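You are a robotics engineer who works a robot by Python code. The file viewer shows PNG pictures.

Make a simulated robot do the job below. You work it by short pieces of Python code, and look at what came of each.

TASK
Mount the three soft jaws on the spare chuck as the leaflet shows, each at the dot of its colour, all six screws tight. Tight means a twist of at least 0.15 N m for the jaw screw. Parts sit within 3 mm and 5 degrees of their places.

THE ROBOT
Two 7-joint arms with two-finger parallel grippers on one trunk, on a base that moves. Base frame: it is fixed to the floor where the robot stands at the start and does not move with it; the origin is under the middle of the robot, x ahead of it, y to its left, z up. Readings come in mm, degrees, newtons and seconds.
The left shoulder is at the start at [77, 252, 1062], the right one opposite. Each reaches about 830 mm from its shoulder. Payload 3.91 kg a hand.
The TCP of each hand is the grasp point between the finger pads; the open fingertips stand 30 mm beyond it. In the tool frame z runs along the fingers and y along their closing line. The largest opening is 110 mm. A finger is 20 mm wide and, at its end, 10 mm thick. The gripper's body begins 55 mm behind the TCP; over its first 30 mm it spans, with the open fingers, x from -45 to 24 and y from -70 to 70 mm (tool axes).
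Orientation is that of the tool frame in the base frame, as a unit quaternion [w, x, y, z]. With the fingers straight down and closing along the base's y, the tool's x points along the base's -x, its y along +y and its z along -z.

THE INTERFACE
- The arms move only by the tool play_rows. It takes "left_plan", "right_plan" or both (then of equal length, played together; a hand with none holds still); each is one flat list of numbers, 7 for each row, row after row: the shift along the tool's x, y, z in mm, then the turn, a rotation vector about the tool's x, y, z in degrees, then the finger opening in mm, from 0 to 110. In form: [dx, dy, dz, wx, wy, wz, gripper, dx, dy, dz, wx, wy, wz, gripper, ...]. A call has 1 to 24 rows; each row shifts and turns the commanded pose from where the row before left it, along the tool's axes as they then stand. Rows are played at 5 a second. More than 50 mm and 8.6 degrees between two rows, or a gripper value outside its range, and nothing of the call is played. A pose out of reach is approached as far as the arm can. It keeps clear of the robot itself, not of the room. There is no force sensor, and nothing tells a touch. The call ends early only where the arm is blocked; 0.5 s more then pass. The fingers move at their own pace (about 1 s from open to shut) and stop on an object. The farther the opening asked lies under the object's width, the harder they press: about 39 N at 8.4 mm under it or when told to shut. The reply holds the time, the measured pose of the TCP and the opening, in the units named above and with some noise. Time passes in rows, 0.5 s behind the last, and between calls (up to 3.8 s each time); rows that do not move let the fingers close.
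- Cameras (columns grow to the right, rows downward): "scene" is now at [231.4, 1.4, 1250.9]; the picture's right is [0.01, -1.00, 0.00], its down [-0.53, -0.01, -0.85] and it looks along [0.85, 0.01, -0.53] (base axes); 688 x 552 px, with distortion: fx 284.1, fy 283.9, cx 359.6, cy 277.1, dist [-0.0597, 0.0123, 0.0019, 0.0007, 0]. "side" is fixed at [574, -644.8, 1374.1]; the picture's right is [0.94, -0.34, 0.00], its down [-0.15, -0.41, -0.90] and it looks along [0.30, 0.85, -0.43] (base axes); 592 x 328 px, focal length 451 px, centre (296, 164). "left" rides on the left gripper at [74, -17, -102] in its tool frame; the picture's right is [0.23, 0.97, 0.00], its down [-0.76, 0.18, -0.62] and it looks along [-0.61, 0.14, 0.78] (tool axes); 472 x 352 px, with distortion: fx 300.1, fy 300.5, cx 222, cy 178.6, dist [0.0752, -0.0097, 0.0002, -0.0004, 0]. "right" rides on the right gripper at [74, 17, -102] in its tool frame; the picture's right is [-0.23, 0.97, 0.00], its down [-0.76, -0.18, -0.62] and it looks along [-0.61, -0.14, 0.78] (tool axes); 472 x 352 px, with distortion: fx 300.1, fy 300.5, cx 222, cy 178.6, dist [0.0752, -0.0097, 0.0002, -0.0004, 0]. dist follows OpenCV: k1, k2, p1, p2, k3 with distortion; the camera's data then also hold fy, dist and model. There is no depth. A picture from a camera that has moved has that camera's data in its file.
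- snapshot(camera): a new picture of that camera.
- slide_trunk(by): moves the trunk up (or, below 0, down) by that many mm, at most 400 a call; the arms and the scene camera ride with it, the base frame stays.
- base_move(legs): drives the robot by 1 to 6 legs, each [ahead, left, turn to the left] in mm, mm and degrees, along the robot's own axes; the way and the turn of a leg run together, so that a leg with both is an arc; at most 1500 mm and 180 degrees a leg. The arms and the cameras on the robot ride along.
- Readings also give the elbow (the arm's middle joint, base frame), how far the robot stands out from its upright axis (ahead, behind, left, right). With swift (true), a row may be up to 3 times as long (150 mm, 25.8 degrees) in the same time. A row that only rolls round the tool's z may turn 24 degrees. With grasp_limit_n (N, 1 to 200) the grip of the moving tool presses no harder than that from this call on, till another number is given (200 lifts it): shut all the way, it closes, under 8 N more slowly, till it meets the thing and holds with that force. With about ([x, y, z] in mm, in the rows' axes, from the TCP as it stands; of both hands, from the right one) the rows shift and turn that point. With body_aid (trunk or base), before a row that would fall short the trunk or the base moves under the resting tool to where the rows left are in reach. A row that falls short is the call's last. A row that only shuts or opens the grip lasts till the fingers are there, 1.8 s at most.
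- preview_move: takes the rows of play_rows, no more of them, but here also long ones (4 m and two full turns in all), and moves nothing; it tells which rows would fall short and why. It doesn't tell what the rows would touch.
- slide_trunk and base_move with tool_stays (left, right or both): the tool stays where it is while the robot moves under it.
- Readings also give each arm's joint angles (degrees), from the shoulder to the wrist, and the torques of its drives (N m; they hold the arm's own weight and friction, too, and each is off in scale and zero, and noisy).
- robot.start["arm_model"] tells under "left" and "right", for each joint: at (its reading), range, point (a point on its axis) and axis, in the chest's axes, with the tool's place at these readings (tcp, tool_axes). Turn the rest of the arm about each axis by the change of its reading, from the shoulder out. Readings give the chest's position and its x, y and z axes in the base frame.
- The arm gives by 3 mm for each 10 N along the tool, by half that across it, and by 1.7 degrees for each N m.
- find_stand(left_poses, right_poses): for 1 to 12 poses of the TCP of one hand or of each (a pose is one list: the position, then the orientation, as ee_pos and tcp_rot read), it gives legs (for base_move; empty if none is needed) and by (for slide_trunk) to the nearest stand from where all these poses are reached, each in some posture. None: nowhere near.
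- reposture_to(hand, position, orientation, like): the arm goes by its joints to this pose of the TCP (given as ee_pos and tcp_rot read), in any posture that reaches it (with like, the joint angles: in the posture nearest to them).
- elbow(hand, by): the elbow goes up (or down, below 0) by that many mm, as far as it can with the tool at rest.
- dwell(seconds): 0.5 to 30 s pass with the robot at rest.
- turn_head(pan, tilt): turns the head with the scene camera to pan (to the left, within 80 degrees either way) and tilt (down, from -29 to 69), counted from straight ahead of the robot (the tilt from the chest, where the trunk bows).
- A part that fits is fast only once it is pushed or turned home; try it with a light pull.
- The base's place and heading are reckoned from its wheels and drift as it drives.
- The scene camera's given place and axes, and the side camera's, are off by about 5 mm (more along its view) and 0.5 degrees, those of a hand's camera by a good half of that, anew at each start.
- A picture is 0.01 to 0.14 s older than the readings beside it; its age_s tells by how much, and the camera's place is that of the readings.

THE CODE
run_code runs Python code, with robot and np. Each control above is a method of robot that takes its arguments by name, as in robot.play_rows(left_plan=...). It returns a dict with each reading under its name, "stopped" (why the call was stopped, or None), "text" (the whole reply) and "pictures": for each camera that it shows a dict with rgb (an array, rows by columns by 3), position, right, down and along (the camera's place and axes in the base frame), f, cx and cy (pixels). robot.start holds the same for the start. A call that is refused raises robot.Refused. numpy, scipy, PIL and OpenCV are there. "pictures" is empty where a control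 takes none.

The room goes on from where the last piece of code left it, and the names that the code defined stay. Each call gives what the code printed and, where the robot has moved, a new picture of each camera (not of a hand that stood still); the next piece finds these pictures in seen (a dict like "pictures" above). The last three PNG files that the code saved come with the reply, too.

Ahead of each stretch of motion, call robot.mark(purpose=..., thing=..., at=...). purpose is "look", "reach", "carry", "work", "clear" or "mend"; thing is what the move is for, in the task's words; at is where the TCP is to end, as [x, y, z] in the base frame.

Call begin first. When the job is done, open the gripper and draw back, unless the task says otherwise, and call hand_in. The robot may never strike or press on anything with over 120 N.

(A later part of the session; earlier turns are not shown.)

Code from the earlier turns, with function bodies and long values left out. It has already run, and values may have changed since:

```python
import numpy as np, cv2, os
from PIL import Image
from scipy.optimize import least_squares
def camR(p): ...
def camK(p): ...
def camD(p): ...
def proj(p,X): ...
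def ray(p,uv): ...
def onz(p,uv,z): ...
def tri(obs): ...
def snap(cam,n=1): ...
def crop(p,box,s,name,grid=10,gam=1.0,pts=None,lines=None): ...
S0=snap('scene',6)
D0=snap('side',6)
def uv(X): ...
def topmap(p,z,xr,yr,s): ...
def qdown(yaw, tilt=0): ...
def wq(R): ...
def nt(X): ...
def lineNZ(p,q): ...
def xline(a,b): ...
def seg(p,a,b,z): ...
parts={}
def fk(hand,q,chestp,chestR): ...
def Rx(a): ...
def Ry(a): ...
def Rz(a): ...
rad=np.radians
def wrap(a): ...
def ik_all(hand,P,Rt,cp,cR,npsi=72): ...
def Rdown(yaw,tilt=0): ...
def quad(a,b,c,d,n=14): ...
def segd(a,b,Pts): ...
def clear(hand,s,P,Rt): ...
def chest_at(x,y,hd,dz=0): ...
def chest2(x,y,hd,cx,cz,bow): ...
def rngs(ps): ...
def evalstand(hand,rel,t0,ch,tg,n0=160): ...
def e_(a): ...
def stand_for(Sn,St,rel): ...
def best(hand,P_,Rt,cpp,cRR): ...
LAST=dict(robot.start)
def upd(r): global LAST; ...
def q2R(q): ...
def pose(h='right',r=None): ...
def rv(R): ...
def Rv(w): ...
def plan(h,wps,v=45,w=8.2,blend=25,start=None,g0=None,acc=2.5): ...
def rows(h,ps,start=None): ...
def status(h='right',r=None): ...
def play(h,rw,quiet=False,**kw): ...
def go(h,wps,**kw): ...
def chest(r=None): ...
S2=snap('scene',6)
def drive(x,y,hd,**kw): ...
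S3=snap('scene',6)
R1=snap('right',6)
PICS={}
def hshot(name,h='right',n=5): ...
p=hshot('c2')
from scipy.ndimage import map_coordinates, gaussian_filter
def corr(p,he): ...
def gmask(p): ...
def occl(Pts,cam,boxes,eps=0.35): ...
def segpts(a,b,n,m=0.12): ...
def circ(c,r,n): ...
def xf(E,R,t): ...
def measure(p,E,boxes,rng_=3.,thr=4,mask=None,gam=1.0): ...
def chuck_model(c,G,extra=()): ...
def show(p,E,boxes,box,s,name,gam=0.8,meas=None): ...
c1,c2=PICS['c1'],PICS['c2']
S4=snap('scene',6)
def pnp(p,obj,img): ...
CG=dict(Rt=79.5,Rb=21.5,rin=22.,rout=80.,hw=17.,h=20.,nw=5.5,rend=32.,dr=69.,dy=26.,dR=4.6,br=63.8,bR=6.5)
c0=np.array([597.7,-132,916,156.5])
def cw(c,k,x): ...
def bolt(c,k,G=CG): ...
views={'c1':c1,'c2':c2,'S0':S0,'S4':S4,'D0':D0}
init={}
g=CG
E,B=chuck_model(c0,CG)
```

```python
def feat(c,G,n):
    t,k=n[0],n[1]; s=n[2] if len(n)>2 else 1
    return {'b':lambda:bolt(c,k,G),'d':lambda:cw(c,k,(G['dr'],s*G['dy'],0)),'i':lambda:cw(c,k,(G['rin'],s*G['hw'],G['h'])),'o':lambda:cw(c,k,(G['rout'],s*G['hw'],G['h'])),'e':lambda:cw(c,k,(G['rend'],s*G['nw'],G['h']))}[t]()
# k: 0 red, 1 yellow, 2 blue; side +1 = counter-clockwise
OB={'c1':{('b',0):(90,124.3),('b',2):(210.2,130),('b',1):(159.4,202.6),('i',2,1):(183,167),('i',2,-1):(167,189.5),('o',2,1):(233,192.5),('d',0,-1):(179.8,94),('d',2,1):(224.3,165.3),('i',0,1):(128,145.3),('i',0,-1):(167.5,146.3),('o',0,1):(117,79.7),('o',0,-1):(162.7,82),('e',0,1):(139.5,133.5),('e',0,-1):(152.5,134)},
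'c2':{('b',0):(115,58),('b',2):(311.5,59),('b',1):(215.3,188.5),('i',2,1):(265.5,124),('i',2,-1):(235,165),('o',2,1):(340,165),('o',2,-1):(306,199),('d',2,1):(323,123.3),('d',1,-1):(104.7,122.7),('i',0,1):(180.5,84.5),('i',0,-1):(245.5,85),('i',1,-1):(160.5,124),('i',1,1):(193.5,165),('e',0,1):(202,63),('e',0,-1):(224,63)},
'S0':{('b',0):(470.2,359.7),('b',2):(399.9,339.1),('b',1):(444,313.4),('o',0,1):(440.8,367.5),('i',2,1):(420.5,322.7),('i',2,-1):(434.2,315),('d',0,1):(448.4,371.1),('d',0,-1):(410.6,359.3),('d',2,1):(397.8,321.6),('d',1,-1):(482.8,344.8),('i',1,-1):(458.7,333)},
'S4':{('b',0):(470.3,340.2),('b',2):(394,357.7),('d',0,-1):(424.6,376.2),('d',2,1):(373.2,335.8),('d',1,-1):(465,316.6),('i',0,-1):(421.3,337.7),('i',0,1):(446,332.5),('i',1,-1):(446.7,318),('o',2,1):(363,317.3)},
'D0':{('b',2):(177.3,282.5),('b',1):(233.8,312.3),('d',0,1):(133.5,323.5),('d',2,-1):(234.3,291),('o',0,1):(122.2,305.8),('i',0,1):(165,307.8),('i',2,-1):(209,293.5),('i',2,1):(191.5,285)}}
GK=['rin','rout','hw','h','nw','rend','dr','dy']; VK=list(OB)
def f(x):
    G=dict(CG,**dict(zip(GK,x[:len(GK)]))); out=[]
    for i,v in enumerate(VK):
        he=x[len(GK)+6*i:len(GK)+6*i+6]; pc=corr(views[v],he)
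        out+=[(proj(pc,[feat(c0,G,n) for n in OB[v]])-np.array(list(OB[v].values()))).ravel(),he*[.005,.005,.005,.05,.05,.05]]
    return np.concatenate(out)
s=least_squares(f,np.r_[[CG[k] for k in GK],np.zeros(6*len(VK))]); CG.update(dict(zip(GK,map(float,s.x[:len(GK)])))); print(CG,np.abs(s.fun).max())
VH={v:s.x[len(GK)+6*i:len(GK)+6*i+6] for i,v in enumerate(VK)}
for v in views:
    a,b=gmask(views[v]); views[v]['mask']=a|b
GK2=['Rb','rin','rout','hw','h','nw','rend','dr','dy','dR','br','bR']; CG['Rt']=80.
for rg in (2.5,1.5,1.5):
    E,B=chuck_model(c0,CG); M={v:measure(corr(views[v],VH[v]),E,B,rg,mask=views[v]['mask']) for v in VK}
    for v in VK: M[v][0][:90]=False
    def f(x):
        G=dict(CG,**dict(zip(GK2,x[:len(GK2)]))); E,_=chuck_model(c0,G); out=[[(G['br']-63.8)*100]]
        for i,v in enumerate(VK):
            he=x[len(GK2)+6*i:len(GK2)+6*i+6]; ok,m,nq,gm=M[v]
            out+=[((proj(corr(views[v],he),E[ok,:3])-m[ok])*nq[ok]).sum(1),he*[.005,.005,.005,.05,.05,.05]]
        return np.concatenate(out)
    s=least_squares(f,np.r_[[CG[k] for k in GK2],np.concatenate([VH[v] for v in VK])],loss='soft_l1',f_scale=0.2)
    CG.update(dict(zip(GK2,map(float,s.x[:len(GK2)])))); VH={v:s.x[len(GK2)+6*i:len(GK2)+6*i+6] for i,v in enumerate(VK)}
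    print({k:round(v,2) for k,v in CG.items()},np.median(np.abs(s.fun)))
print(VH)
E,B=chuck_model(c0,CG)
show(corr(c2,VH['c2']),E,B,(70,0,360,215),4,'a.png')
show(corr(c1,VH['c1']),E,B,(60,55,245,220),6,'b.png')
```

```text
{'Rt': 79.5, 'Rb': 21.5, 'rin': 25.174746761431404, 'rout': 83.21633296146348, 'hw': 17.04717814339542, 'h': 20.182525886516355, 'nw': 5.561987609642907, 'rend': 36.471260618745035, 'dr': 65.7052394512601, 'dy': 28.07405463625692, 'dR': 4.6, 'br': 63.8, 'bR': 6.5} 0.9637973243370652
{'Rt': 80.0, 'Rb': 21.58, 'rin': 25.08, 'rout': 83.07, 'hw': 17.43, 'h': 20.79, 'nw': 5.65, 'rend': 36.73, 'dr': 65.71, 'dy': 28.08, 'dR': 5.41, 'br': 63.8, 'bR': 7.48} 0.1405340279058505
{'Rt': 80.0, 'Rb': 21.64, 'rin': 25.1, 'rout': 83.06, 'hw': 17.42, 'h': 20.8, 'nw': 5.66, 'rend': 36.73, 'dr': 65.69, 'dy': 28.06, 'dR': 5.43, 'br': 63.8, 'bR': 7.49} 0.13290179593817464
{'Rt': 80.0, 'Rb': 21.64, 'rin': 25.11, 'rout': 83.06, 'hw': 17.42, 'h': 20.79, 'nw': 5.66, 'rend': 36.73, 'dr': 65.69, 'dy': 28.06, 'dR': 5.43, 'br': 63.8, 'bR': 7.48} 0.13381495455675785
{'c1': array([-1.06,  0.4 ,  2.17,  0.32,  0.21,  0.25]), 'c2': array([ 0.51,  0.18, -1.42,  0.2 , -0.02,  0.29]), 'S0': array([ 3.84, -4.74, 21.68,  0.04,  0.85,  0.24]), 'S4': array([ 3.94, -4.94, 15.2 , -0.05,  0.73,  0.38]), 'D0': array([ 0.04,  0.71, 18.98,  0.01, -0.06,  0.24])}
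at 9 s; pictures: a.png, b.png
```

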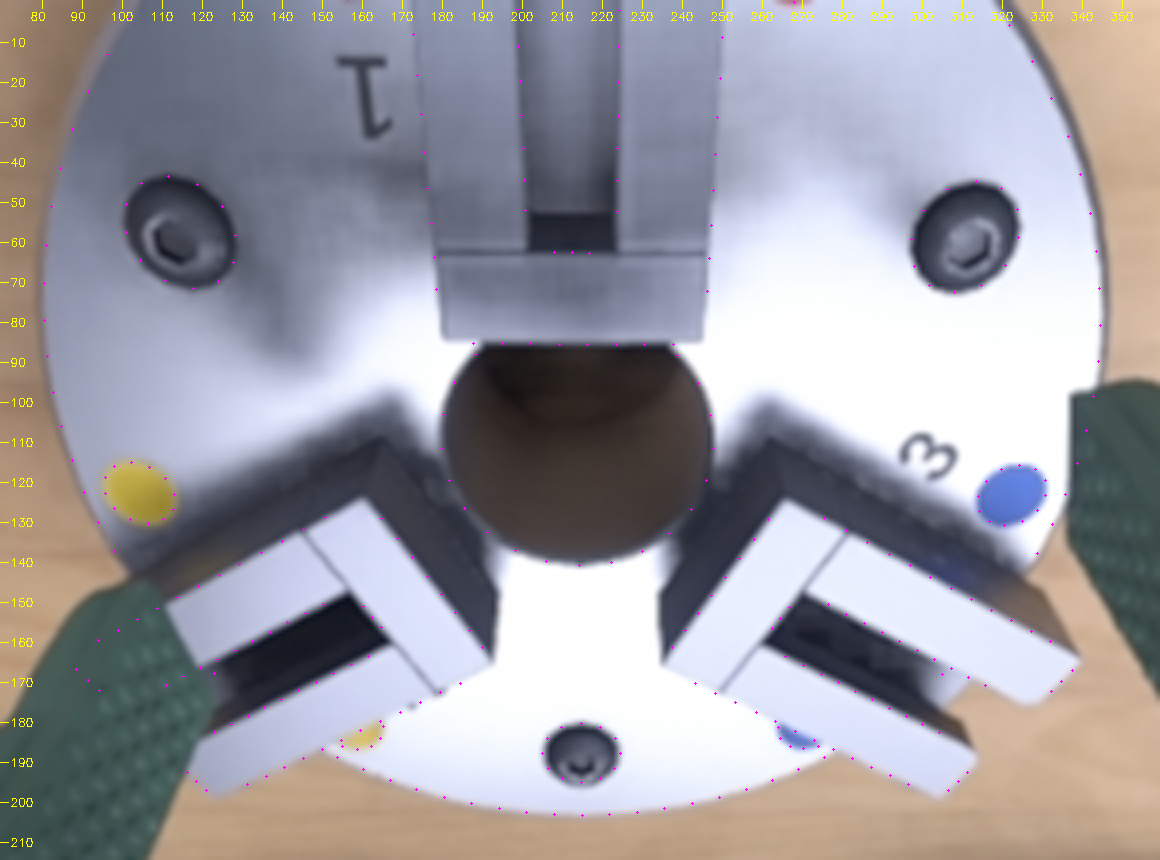

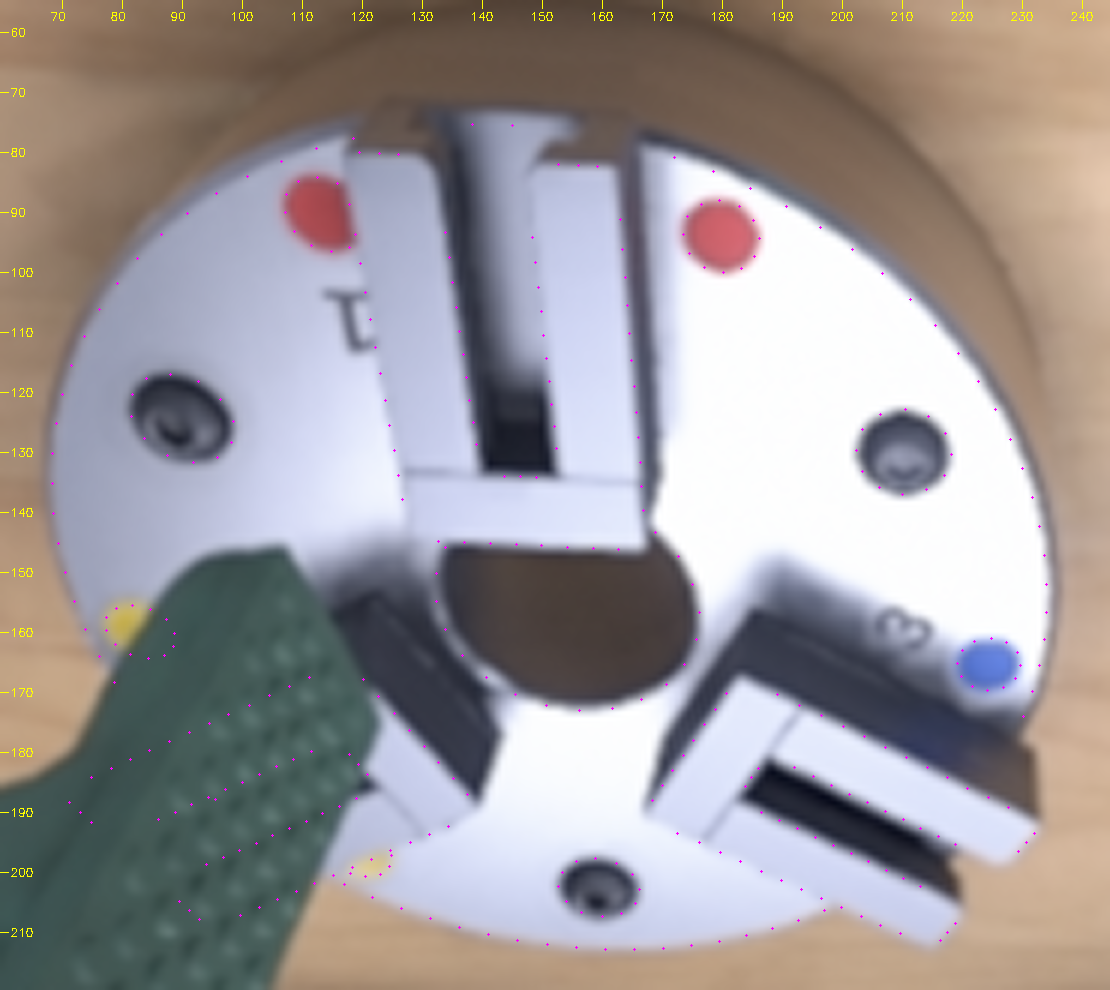

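```python
sc=66.3/63.8; CG={k:v*sc for k,v in CG.items()}; CG['Rt']=83.; print({k:round(v,2) for k,v in CG.items()})
def swivel(h='right'):
    P_,R_=pose(h); o=ik_all(h,P_,R_,*chest(),144); q=np.array(LAST[h+'_joint angles'])
    return min(o,key=lambda s:np.abs(s['q']-q)[:6].sum())['psi']
def check(h,ps,psi=None,step=2):
    psi=swivel(h) if psi is None else psi; cpp,cRR=chest(); out=[]
    for P_,R_,g in ps[::-1][::step][::-1]:
        o=[s for s in ik_all(h,P_,R_,cpp,cRR,36) if s['q'][1]<100 and s['psi']>0]
        if not o: print('no ik',P_); continue
        s=min(o,key=lambda s:abs(s['psi']-psi)); a,g_=clear(h,s,P_,R_)
        print(np.round(P_),'psi',s['psi'],np.round(s['q']).astype(int),'arm %.0f hand %.0f'%(a,g_))
def prev(h,ps):
    rw=rows(h,ps)
    if len(rw)>24: rw=rows(h,ps[::-1][::int(np.ceil(len(rw)/24))][::-1])
    print(len(ps),'rows:',robot.preview_move(**{h+'_plan':list(map(float,rw.ravel()))})['text'])
print(swivel())
X,a,_=parts['nA']; Rt=Rdown(a,25)
corner=X+14*e_(a); corner[2]=857.5
Pg=corner-Rt@[10,0,30]; print(Pg)
ps=plan('right',[((770,-105,975),Rdown(-14,15),70),(Pg+[0,0,45],Rt,50)],blend=50)
check('right',ps); prev('right',ps)
```

```text
{'Rt': 83.0, 'Rb': 22.49, 'rin': 26.09, 'rout': 86.32, 'hw': 18.1, 'h': 21.61, 'nw': 5.88, 'rend': 38.17, 'dr': 68.27, 'dy': 29.16, 'dR': 5.64, 'br': 66.3, 'bR': 7.78}
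97.5
[896.29  22.18 888.92]
[ 601. -123.  988.] psi 100.0 [ 126   59  -71  127  105 -106   73] arm 128 hand 83
[ 666. -116.  983.] psi 100.0 [ 125   52  -72  118   95 -104   70] arm 98 hand 64
[ 748. -105.  976.] psi 100.0 [ 124   44  -74  105   83 -101   66] arm 73 hand 65
[816. -59. 960.] psi 100.0 [122  32 -76  93  73 -97  66] arm 44 hand 37
[872.  -2. 942.] psi 100.0 [121  19 -78  79  65 -93  67] arm 31 hand 56
[896.  22. 934.] psi 100.0 [121  13 -79  71  62 -90  66] arm 26 hand 63
11 rows: every row is in reach
at 9 s; pictures: scene, side
```

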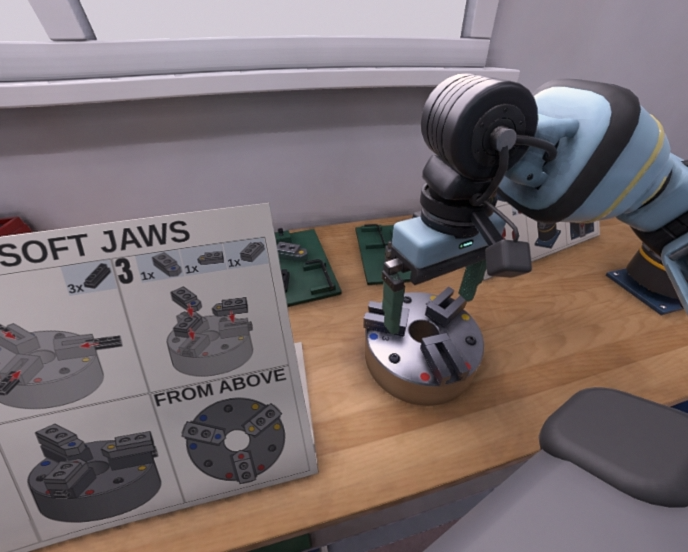

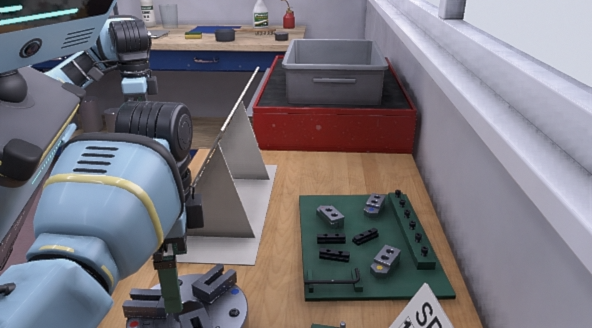

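```python
ps=plan('right',[((760,-108,978),Rdown(-12,10),110),((835,-48,965),Rdown(-15,17),110)],blend=40)
play('right',rows('right',ps))
p=hshot('m1'); crop(p,(0,0,472,352),2,'a.png',grid=20,gam=0.8); print(swivel())
```

```text
t=11.2 right P=[836.  -49.6 964.5] z=[ 0.28 -0.08 -0.96] x=[-0.92  0.25 -0.29] gap=110.0 q=[124.6, 27.9, -80.0, 85.3, -104.0, 94.1, -116.7] tq=[20.16, 0.14, 8.7, 0.13, -0.3, -0.24, -0.01] elbow=[569.8, -248.8, 1086.2] chest=[294.3, 171.7, 1076.5] stopped=None
97.5
at 11 s; pictures: scene, right, side, a.png
```

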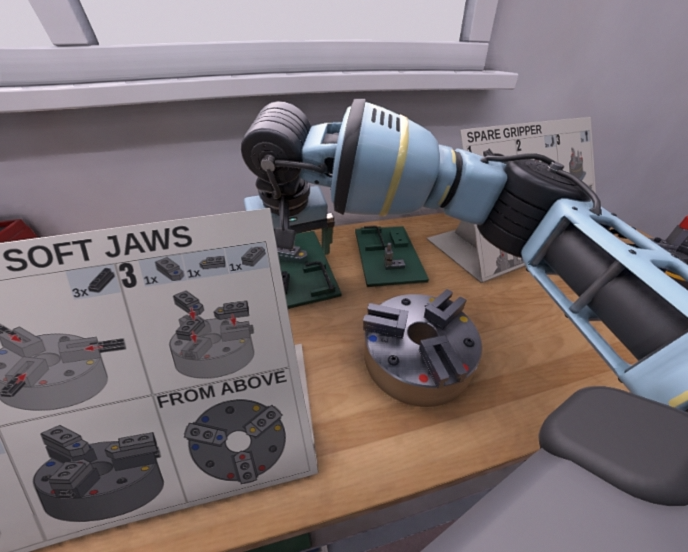

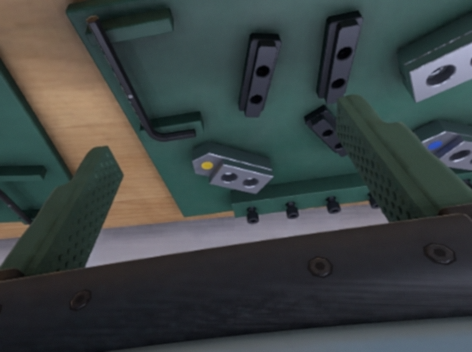

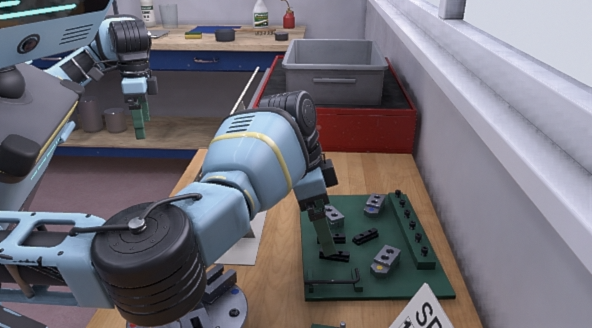

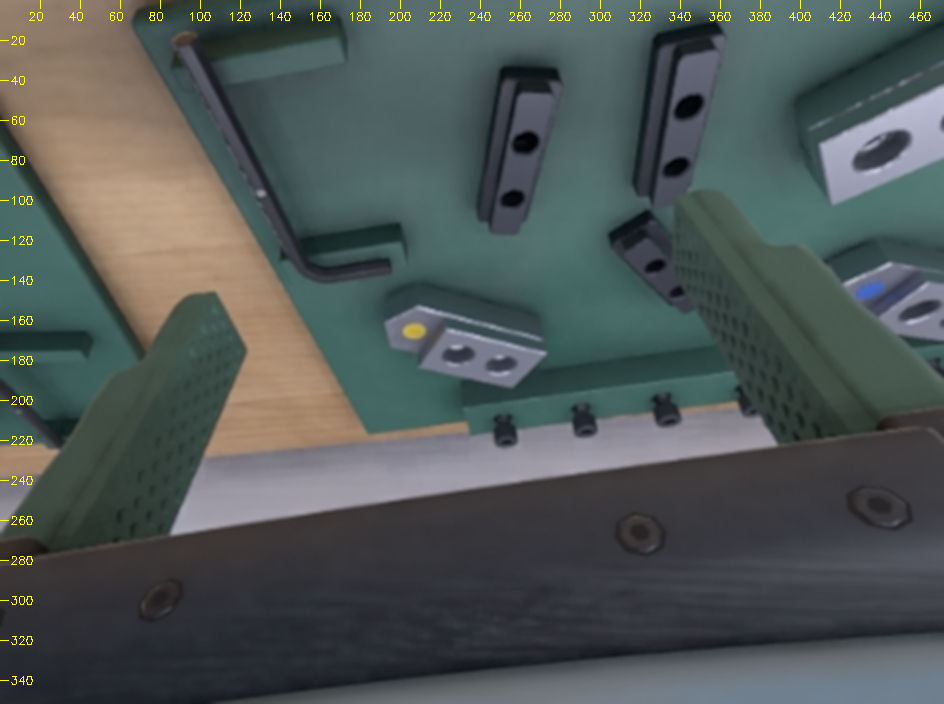

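```python
S5=snap('scene',6); S5['base']=tuple(LAST['robot x, y, heading']); D2=snap('side',4)
tcp,Rt_,pts,axs=fk('right',LAST['right_joint angles'],*chest())
print(tcp,pose()[0])
W=pts[5]; ax5=axs[4]; 
def ring(c,ax,r):
    a=np.cross(ax,[0,0,1.]); a/=np.linalg.norm(a); b=np.cross(ax,a); t=np.linspace(0,2*np.pi,40)[:,None]; return c+r*(np.cos(t)*a+np.sin(t)*b)
Ls=[ring(W-ax5*d,ax5,r_) for d,r_ in [(75,62),(115,60),(160,40),(230,40)]]+[np.array([pts[1],pts[3],W,tcp])]
crop(S5,(200,60,688,420),2,'a.png',grid=20,lines=[proj(S5,L) for L in Ls],pts=proj(S5,[(688,25,1116),(555,87,850)]))
print(tri([(S5,(270.7,208.3)),(D0,(221,131))]))
m1=PICS['m1']
crop(m1,(225,0,385,165),6,'b.png',gam=0.55)
crop(m1,(70,0,350,230),4,'c.png',gam=0.6)
```

```text
[835.41 -50.03 964.16] [836.  -49.6 964.5]
(array([ 688.86,   25.88, 1116.11]), [array([2.1, 3.1]), array([ 0.8, -2. ])])
at 11 s; pictures: a.png, b.png, c.png
```

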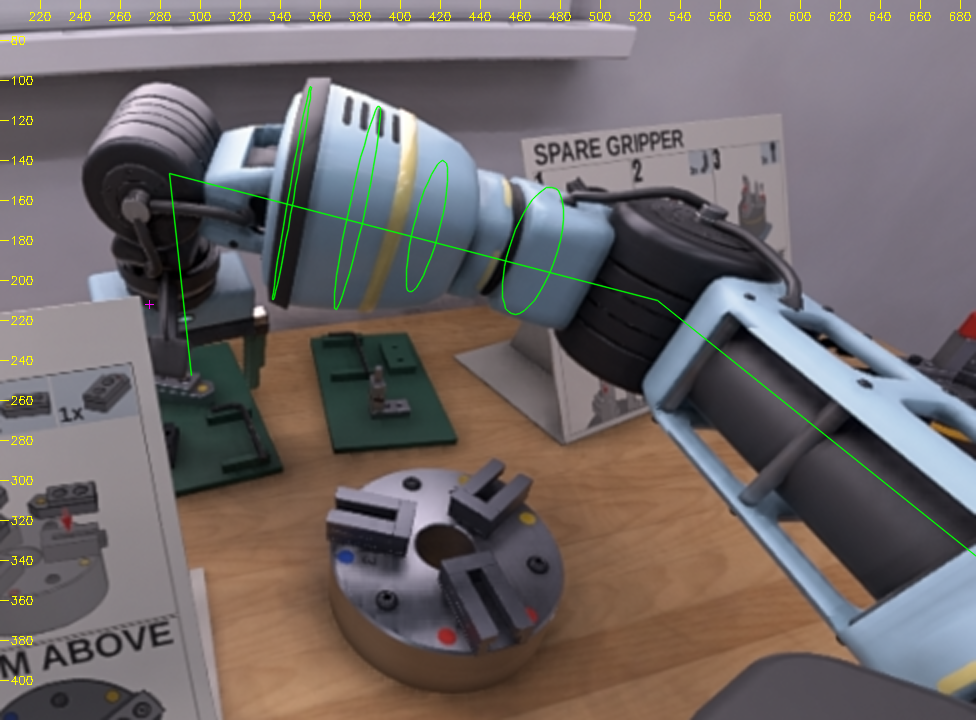

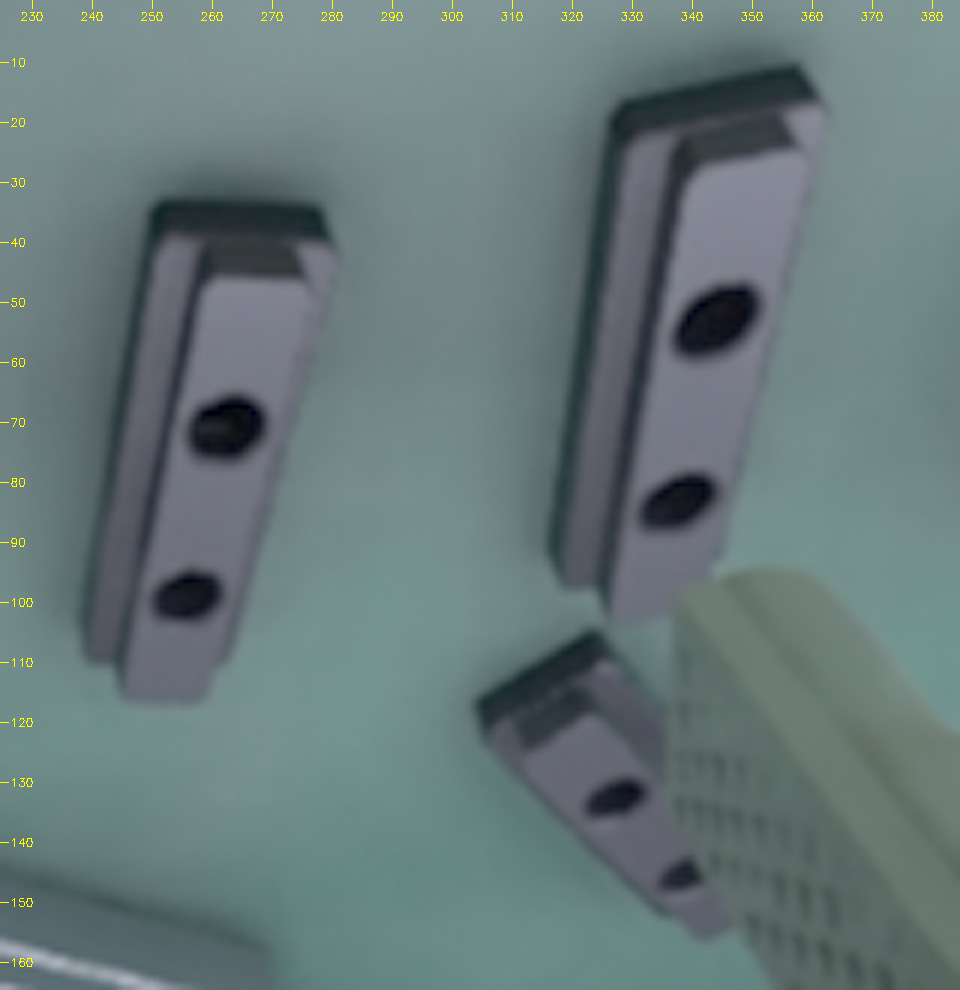

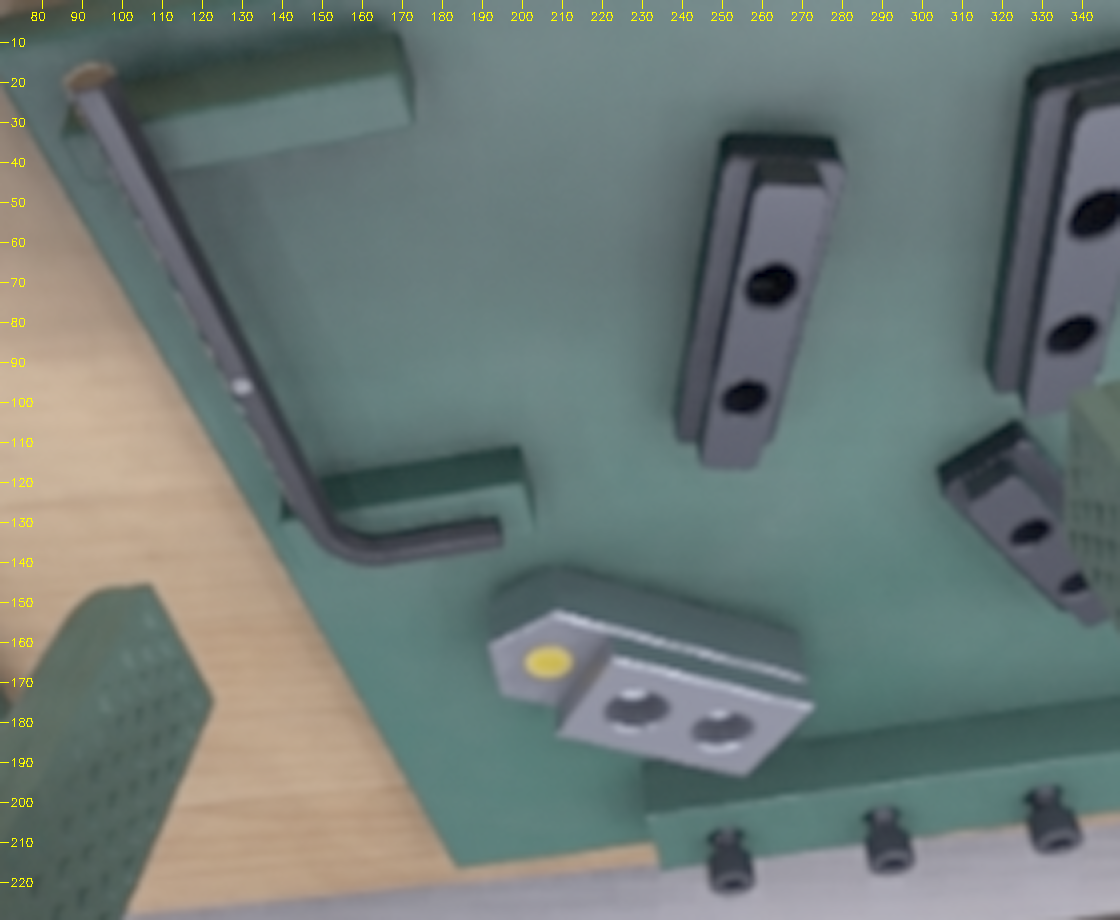

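```python
PAR={};PRI={};VIEW={};OBJ={};MEAS={};GEO={}
def addp(n,v,sig,mean=None):
    PAR[n]=np.array(v,float); PRI[n]=(np.array(v if mean is None else mean,float),np.broadcast_to(np.array(sig,float),PAR[n].shape).copy())
addp('he_right',np.zeros(6),[2,2,2.5,.3,.3,.3]); addp('he_left',np.zeros(6),[2,2,2.5,.3,.3,.3])
addp('he_scene',np.zeros(6),[4,4,8,.5,.5,.5]); addp('he_side',np.zeros(6),[4,4,8,.5,.5,.5])
STAND={'s0':(2.5,2.8),'s1':(235.1,179.8)}; addp('s0',np.zeros(3),[4,4,.4]); addp('s1',np.zeros(3),[1e-3]*3); CUR='s1'
def addview(n,p,cam,stand=None):
    p['cam']=cam; p['stand']=None if cam=='side' else (stand or CUR); VIEW[n]=p
    if 'mask' not in p:
        a,b=gmask(p); p['body']=a; p['green']=b; p['mask']=a|b
    addp('v_'+n,np.zeros(6),{'side':[.01]*3+[.001]*3,'scene':[.3]*3+[.06]*3}.get(cam,[.15]*3+[.05]*3))
def drift(st_):
    d=PAR[st_]; R=Rz(rad(d[2])); c=np.array([*STAND[st_],0]); return R,c-R@c+[d[0],d[1],0]
def vcam(n):
    p=VIEW[n]; q=corr(p,PAR['he_'+p['cam']]+PAR['v_'+n])
    if p['stand']:
        R,t=drift(p['stand']); q['position']=R@q['position']+t
        for k in('right','down','along'): q[k]=R@q[k]
    return q
def geo(t): return dict(zip(GEO[t],PAR['g_'+t]))
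def addgeo(t,G,sig): GEO[t]=list(G); addp('g_'+t,list(G.values()),sig)
def rect(x0,x1,y,z,n=8,m=3,mg=.12):
    return [segpts((x0,s*y,z),(x1,s*y,z),n,mg) for s in(-1,1)]+[segpts((x,-y,z),(x,y,z),m,.25) for x in(x0,x1)]
def m_chuck(G):
    E,B=chuck_model([0,0,0,0],dict(G,Rt=83)); return E[90:],B
def m_nut(G):
    L=G['L']/2; Es=rect(-L,L,G['tw'],G['H'],10)+rect(-L,L,G['bw'],G['bh'],10)[:2]+rect(-L,L,G['bw'],0,10,4)+[circ((s*G['hs'],0,G['H']),G['hr'],12) for s in(-1,1)]
    Es+=[segpts((s*L,y*(G['tw']+.5),G['bh']),(s*L,y*(G['bw']-1),G['bh']),1,.5) for s in(-1,1) for y in (-1,1)]
    I=np.eye(3);O=np.zeros(3)
    return np.concatenate(Es),[(I,O,(-L,-G['bw'],-.3),(L,G['bw'],G['bh'])),(I,O,(-L,-G['tw'],0),(L,G['tw'],G['H']))]
def m_jaw(G):
    Es=rect(-G['xr'],G['xf'],G['w'],G['H'],10,6)+[circ((s*G['hs'],0,G['H']),G['cr'],14) for s in(-1,1)]+[circ((G['xd'],0,G['hn']),G['dr'],12)]
    I=np.eye(3);O=np.zeros(3)
    return np.concatenate(Es),[(I,O,(-G['xr'],-G['w'],0),(G['xf'],G['w'],G['H']))]
MODEL={'chuck':m_chuck,'nut':m_nut,'jaw':m_jaw}
addgeo('chuck',{k:v for k,v in CG.items() if k!='Rt'},3)
addgeo('nut',dict(L=54,bw=9,bh=6.5,tw=5.5,H=13,hs=11,hr=3.3),2)
addp('matz',[856.],10)
def addobj(n,t,pose_,on=None,sig=(10,10,10,5)):
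    OBJ[n]=dict(t=t,on=on); addp('o_'+n,pose_,sig)
def opose(n):
    x=PAR['o_'+n]; t=x[:3].copy()
    if OBJ[n]['on']: t[2]=PAR[OBJ[n]['on']][0]+x[2]
    return Rz(rad(x[3])),t
_mc={}
def model(t):
    key=(t,PAR['g_'+t].tobytes())
    if key not in _mc:
        if len(_mc)>300: _mc.clear()
        _mc[key]=MODEL[t](geo(t))
    return _mc[key]
def wmodel(n):
    E,B=model(OBJ[n]['t']); R,t=opose(n); return xf(E,R,t),[(R@b[0],R@b[1]+t,b[2],b[3]) for b in B]
def meas_edges(v,o,rg=1.5,cam=None,maskk='mask',thr=3,sig=0.35,extra=None):
    E,B=wmodel(o); p=cam or vcam(v); mk=VIEW[v][maskk]
    if extra is not None: mk=mk|extra
    ok,m,nq,gm=measure(p,E,B,rg,thr=thr,mask=mk); MEAS[(v,o)]=dict(k='e',ok=ok,m=m[ok],n=nq[ok],sig=sig); return ok.sum()
def meas_pt(v,o,px,local=None,sig=0.35):
    MEAS[(v,o,str(local))]=dict(k='p',m=np.array(px,float),local=local,sig=sig)
def addpt(n,X,sig=15): addp('p_'+n,X,sig)
def resid(key):
    v,o=key[:2]; M=MEAS[key]; p=vcam(v)
    if M['k']=='e':
        E,_=model(OBJ[o]['t']); R,t=opose(o); return ((proj(p,E[M['ok'],:3]@R.T+t)-M['m'])*M['n']).sum(1)/M['sig']
    if o in OBJ:
        R,t=opose(o); l=M['local']; l=eval(l,{},geo(OBJ[o]['t'])) if isinstance(l,str) else l; X=R@np.array(l,float)+t
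    else: X=PAR['p_'+o]
    return (proj(p,X)[0]-M['m'])/M['sig']
def deps(key):
    v,o=key[:2]; p=VIEW[v]; d=['he_'+p['cam'],'v_'+v]+([p['stand']] if p['stand'] else [])
    if o in OBJ: d+=['o_'+o,'g_'+OBJ[o]['t']]+([OBJ[o]['on']] if OBJ[o]['on'] else [])
    else: d+=['p_'+o]
    return d
SD={}
def solve(it=4,free=None,keys=None,verbose=True):
    names=[n for n in PAR if free is None or n in free]; ix={}; k=0
    for n in names: ix[n]=np.arange(k,k+len(PAR[n])); k+=len(PAR[n])
    keys=[q for q in (keys or MEAS) if any(d in ix for d in deps(q))]
    for _ in range(it):
        H=np.zeros((k,k)); b=np.zeros(k); allr=[]
        for n in names: w=1/PRI[n][1]**2; H[ix[n],ix[n]]+=w; b[ix[n]]+=w*(PAR[n]-PRI[n][0])
        for key in keys:
            r0=resid(key)
            if len(r0)==0: continue
            J=[];I=[]
            for d in deps(key):
                if d not in ix: continue
                for j in range(len(PAR[d])):
                    old=PAR[d][j]; PAR[d][j]=old+1e-3; J.append((resid(key)-r0)/1e-3); PAR[d][j]=old; I.append(ix[d][j])
            J=np.array(J).T; w=1/(1+(r0/1.0)**2) if MEAS[key]['k']=='e' else 1/np.sqrt(1+(r0/1.5)**2)
            H[np.ix_(I,I)]+=J.T@(J*w[:,None]); b[I]+=J.T@(w*r0); allr.append(r0*MEAS[key]['sig'])
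        dx=-np.linalg.solve(H,b)
        for n in names: PAR[n]+=dx[ix[n]]
    C=np.sqrt(np.diag(np.linalg.inv(H)))
    for n in names: SD[n]=C[ix[n]]
    if verbose: print('median px',np.median(np.abs(np.concatenate(allr))).round(3),'last step',np.abs(dx).max().round(3))
def rep(*pre):
    for n in PAR:
        if n.startswith(pre): print(n,({k:round(float(v),2) for k,v in geo(n[2:]).items()} if n[:2]=='g_' else PAR[n]),'+-',SD.get(n))
addobj('chuck','chuck',[595,-128,907,157])
for n,p,cam,s_ in [('c1',c1,'right','s1'),('c2',c2,'right','s1'),('m1',m1,'right','s1'),('S0',S0,'scene','s0'),('S2',S2,'scene','s0'),('S4',S4,'scene','s1'),('S5',S5,'scene','s1'),('D0',D0,'side',None)]:
    p.pop('mask',None); addview(n,p,cam,s_)
def feat_local(n): return tuple(feat(np.zeros(4),CG,n))
for v in OB:
    for n,px in OB[v].items(): meas_pt(v,'chuck',px,feat_local(n),0.6)
addobj('nA','nut',[886.4,25.4,0,-18],'matz',(10,10,.05,5)); addobj('nB','nut',[870.3,-26,0,-32],'matz',(10,10,.05,5)); addobj('nC','nut',[953,8.5,0,16],'matz',(10,10,.05,5))
for v,o,a,b in [('m1','nA',(344,53),(337.7,83.3)),('m1','nB',(262.6,71),(256,98.8)),('m1','nC',(327.2,132.6),(338.3,145.7)),('D0','nA',(325.3,234.7),(336.5,234.5)),('D0','nB',(328.2,250.5),(340,252)),('D0','nC',(361,234.7),(369.8,230.7)),('S0','nB',(371.7,274.2),(376.3,270.5))]:
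    meas_pt(v,o,a,'(-hs,0,H)'); meas_pt(v,o,b,'(hs,0,H)')
for n,X,obs in [('ydot',(923,-99,875),{'S0':(399.4,260.8),'D0':(379,267.1),'m1':(206.5,165.1)}),('Yh1',(958,-73,882),{'S0':(389.4,252.8),'D0':(389.5,251),'m1':(250,181.3)}),('Yh2',(941,-85,882),{'S0':(394,255.7),'D0':(384.5,257.2),'m1':(228.8,176.8)}),
   ('matFR',(1020,-184,857),{'S0':(423.5,251.5),'D0':(455.3,293.7),'m1':(183.3,216.5)}),('leafTR',(688,25,1116),{'S0':(348.5,198.7),'D0':(221,131),'S5':(270.7,208.3)})]:
    addpt(n,X)
    for v,px in obs.items(): meas_pt(v,n,px,sig=0.5)
solve(6)
for k in [k for k in MEAS if k[1]=='chuck']: del MEAS[k]
for rg in (2,1.5):
    for v in ('c1','c2','S0','S2','S4','S5','D0'): meas_edges(v,'chuck',rg)
    for o in ('nA','nB'): meas_edges('m1',o,rg+.5,maskk='body')
    solve(4)
rep('he','s','o_','g_','matz','v_','p_')
def shw(v,objs,box,s,name,gam=0.7):
    Es,Bs=zip(*[wmodel(o) for o in objs]); ms=[MEAS[(v,o)]['m'] for o in objs if (v,o) in MEAS]
    show(vcam(v),np.concatenate(Es),sum(Bs,[]),box,s,name,gam,np.concatenate(ms) if ms else None)
shw('m1',['nA','nB','nC'],(225,0,385,165),6,'a.png',.55)
```

```text
median px 0.19 last step 0.002
median px 0.143 last step 0.26
median px 0.141 last step 0.018
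he_right [ 1.48 -2.31 -1.39  0.32  0.38 -0.07] +- [1.46 1.28 1.14 0.07 0.08 0.08]
he_left [0. 0. 0. 0. 0. 0.] +- [2.  2.  2.5 0.3 0.3 0.3]
he_scene [ 1.92 -0.86  7.43  0.07  0.29  0.12] +- [1.6  1.3  1.12 0.06 0.08 0.08]
he_side [ 6.08 -0.97  3.85  0.   -0.17 -0.02] +- [1.9  1.91 1.66 0.12 0.14 0.08]
s0 [ 2.37 -0.94  0.04] +- [1.04 1.02 0.08]
s1 [-0.  0. -0.] +- [0. 0. 0.]
g_chuck {'Rb': 22.21, 'rin': 25.85, 'rout': 85.62, 'hw': 17.95, 'h': 21.47, 'nw': 5.78, 'rend': 37.88, 'dr': 67.75, 'dy': 28.93, 'dR': 5.58, 'br': 65.78, 'bR': 7.72} +- [0.07 0.07 0.18 0.04 0.07 0.03 0.1  0.14 0.07 0.03 0.14 0.03]
g_nut {'L': 54.88, 'bw': 9.41, 'bh': 7.59, 'tw': 5.5, 'H': 14.05, 'hs': 10.97, 'hr': 4.06} +- [0.31 0.06 0.18 0.06 0.17 0.08 0.05]
matz [862.25] +- [1.52]
o_chuck [ 599.13 -130.71  908.93  156.95] +- [1.31 1.42 1.37 0.09]
v_c1 [ 0.1  -0.16 -0.01  0.08  0.07 -0.  ] +- [0.14 0.14 0.14 0.04 0.04 0.04]
v_c2 [-0.05  0.17  0.03 -0.07 -0.05  0.01] +- [0.14 0.14 0.14 0.04 0.04 0.04]
v_m1 [-0.03 -0.02 -0.03 -0.   -0.01 -0.01] +- [0.15 0.15 0.15 0.05 0.05 0.05]
v_S0 [ 0.08 -0.03  0.12  0.01 -0.02 -0.01] +- [0.28 0.28 0.29 0.04 0.05 0.05]
v_S2 [-0.07  0.06 -0.1   0.01 -0.02  0.03] +- [0.28 0.28 0.29 0.05 0.05 0.05]
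v_S4 [-0.   -0.02 -0.08 -0.01  0.02 -0.01] +- [0.27 0.27 0.27 0.04 0.05 0.05]
v_S5 [ 0.01 -0.01  0.07 -0.02  0.02 -0.01] +- [0.27 0.26 0.27 0.04 0.05 0.05]
v_D0 [ 0. -0.  0.  0. -0. -0.] +- [0.01 0.01 0.01 0.   0.   0.  ]
o_nA [886.4   17.92   0.   -18.53] +- [1.72 1.43 0.05 0.19]
o_nB [871.45 -31.75  -0.   -32.54] +- [1.62 1.45 0.05 0.21]
o_nC [952.4    1.75   0.    13.38] +- [1.96 1.48 0.05 0.93]
p_ydot [ 924.53 -102.03  878.45] +- [1.76 1.61 1.55]
p_Yh1 [959.18 -76.14 885.2 ] +- [1.93 1.6  1.56]
p_Yh2 [941.64 -89.19 885.61] +- [1.84 1.6  1.54]
p_matFR [1019.26 -187.62  861.16] +- [1.87 1.76 1.61]
p_leafTR [ 691.17   20.74 1116.19] +- [1.59 1.54 1.27]
at 11 s; pictures: a.png
```

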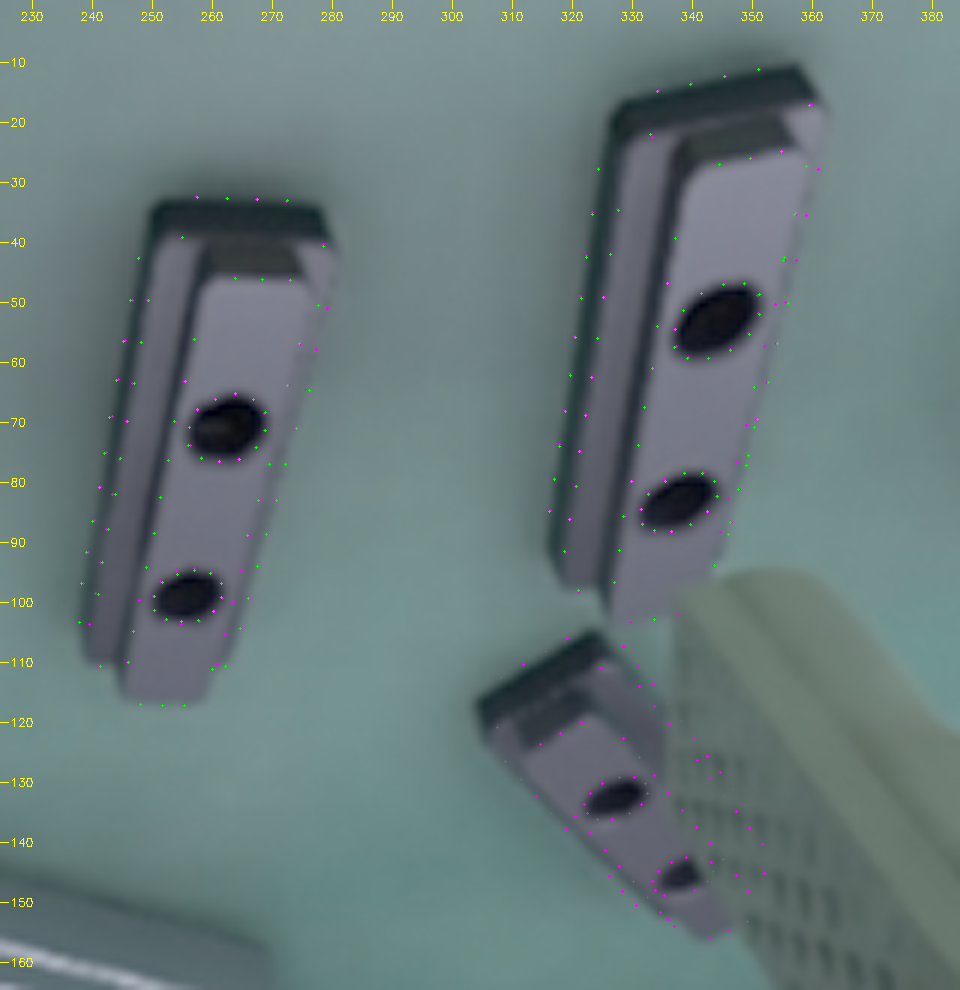

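```python
def toolcam(p,h='right',he=None):
    # camera of picture p expressed in the tool frame
    q=corr(NOM[h],PAR['he_'+h] if he is None else he); r_=dict(p); r_.update({k:q[k] for k in('position','right','down','along')}); return r_
def nominal(p,P_,R_): return dict(position=R_.T@(p['position']-P_),right=R_.T@p['right'],down=R_.T@p['down'],along=R_.T@p['along'])
for n in ('c1','c2','m1'):
    print({k:np.round(v,4).tolist() for k,v in nominal(PICS[n],*PICS[n]['tool']).items()})
print({k:np.round(v,4).tolist() for k,v in nominal(R0_pic:=robot.start['pictures']['right'],*pose('right',robot.start)).items()})
print({k:np.round(v,4).tolist() for k,v in nominal(robot.start['pictures']['left'],*pose('left',robot.start)).items()})
ns=[nominal(PICS[n],*PICS[n]['tool']) for n in ('c1','c2','m1')]
NOM={'right':{k:np.mean([a[k] for a in ns],0) for k in ns[0]},'left':nominal(robot.start['pictures']['left'],*pose('left',robot.start))}
def flines(gap,th=10):
    L=[]
    for s in(-1,1):
        y=s*gap/2; L+=[np.array([(10,y,z) for z in np.linspace(-40,30,10)]+[(-10,y,z) for z in np.linspace(30,-40,10)]),np.array([(10,y,30),(10,y+s*th,30),(10,y+s*th,10)])]
    return L
tc=toolcam(c1)
crop(c1,(0,135,135,290),7,'a.png',gam=.6,lines=[proj(tc,L) for L in flines(110)])
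crop(c2,(325,85,472,235),7,'b.png',gam=.6,lines=[proj(tc,L) for L in flines(110)])
crop(S3,(335,255,400,390),7,'c.png',gam=.6)
```

```text
Traceback (most recent call last):
  File "code23", line 8
SyntaxError: assignment expression cannot be used in a comprehension iterable expression
at 11 s; pictures: none, as the robot has not moved
```

```python
def toolcam(p,h='right',he=None):
    q=corr(NOM[h],PAR['he_'+h] if he is None else he); r_=dict(p); r_.update({k:q[k] for k in('position','right','down','along')}); return r_
def nominal(p,P_,R_): return dict(position=R_.T@(p['position']-P_),right=R_.T@p['right'],down=R_.T@p['down'],along=R_.T@p['along'])
ns=[nominal(PICS[n],*PICS[n]['tool']) for n in ('c1','c2','m1')]+[nominal(robot.start['pictures']['right'],*pose('right',robot.start))]
for a in ns: print({k:np.round(v,4).tolist() for k,v in a.items()})
NOM={'right':{k:np.mean([a[k] for a in ns],0) for k in ns[0]},'left':nominal(robot.start['pictures']['left'],*pose('left',robot.start))}
print({k:np.round(v,4).tolist() for k,v in NOM['left'].items()})
def flines(gap,th=10):
    L=[]
    for s in(-1,1):
        y=s*gap/2; L+=[np.array([(10,y,z) for z in np.linspace(-40,30,10)]+[(-10,y,z) for z in np.linspace(30,-40,10)]),np.array([(10,y,30),(10,y+s*th,30),(10,y+s*th,10)])]
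    return L
tc=toolcam(c1)
crop(c1,(0,135,135,290),7,'a.png',gam=.6,lines=[proj(tc,L) for L in flines(110)])
crop(c2,(325,85,472,235),7,'b.png',gam=.6,lines=[proj(tc,L) for L in flines(110)])
crop(S3,(335,255,400,390),7,'c.png',gam=.6)
```

```text
{'position': [71.9572, 17.7542, -103.0], 'right': [-0.2298, 0.9732, 0.0005], 'down': [-0.7605, -0.1792, -0.6241], 'along': [-0.6072, -0.1438, 0.7814]}
{'position': [74.4859, 16.7074, -102.8001], 'right': [-0.2278, 0.9737, -0.0014], 'down': [-0.7597, -0.1787, -0.6252], 'along': [-0.609, -0.1413, 0.7805]}
{'position': [74.1832, 16.6775, -102.4987], 'right': [-0.2261, 0.9742, 0.0001], 'down': [-0.7618, -0.1767, -0.6232], 'along': [-0.607, -0.1409, 0.7821]}
{'position': [72.9, 18.1, -102.5], 'right': [-0.2272, 0.9739, -0.0001], 'down': [-0.7604, -0.1775, -0.6248], 'along': [-0.6084, -0.1419, 0.7809]}
{'position': [74.6055, -18.5, -102.651], 'right': [0.2283, 0.9736, 0.0004], 'down': [-0.7605, 0.1785, -0.6244], 'along': [-0.6081, 0.1422, 0.7811]}
at 11 s; pictures: a.png, b.png, c.png
```

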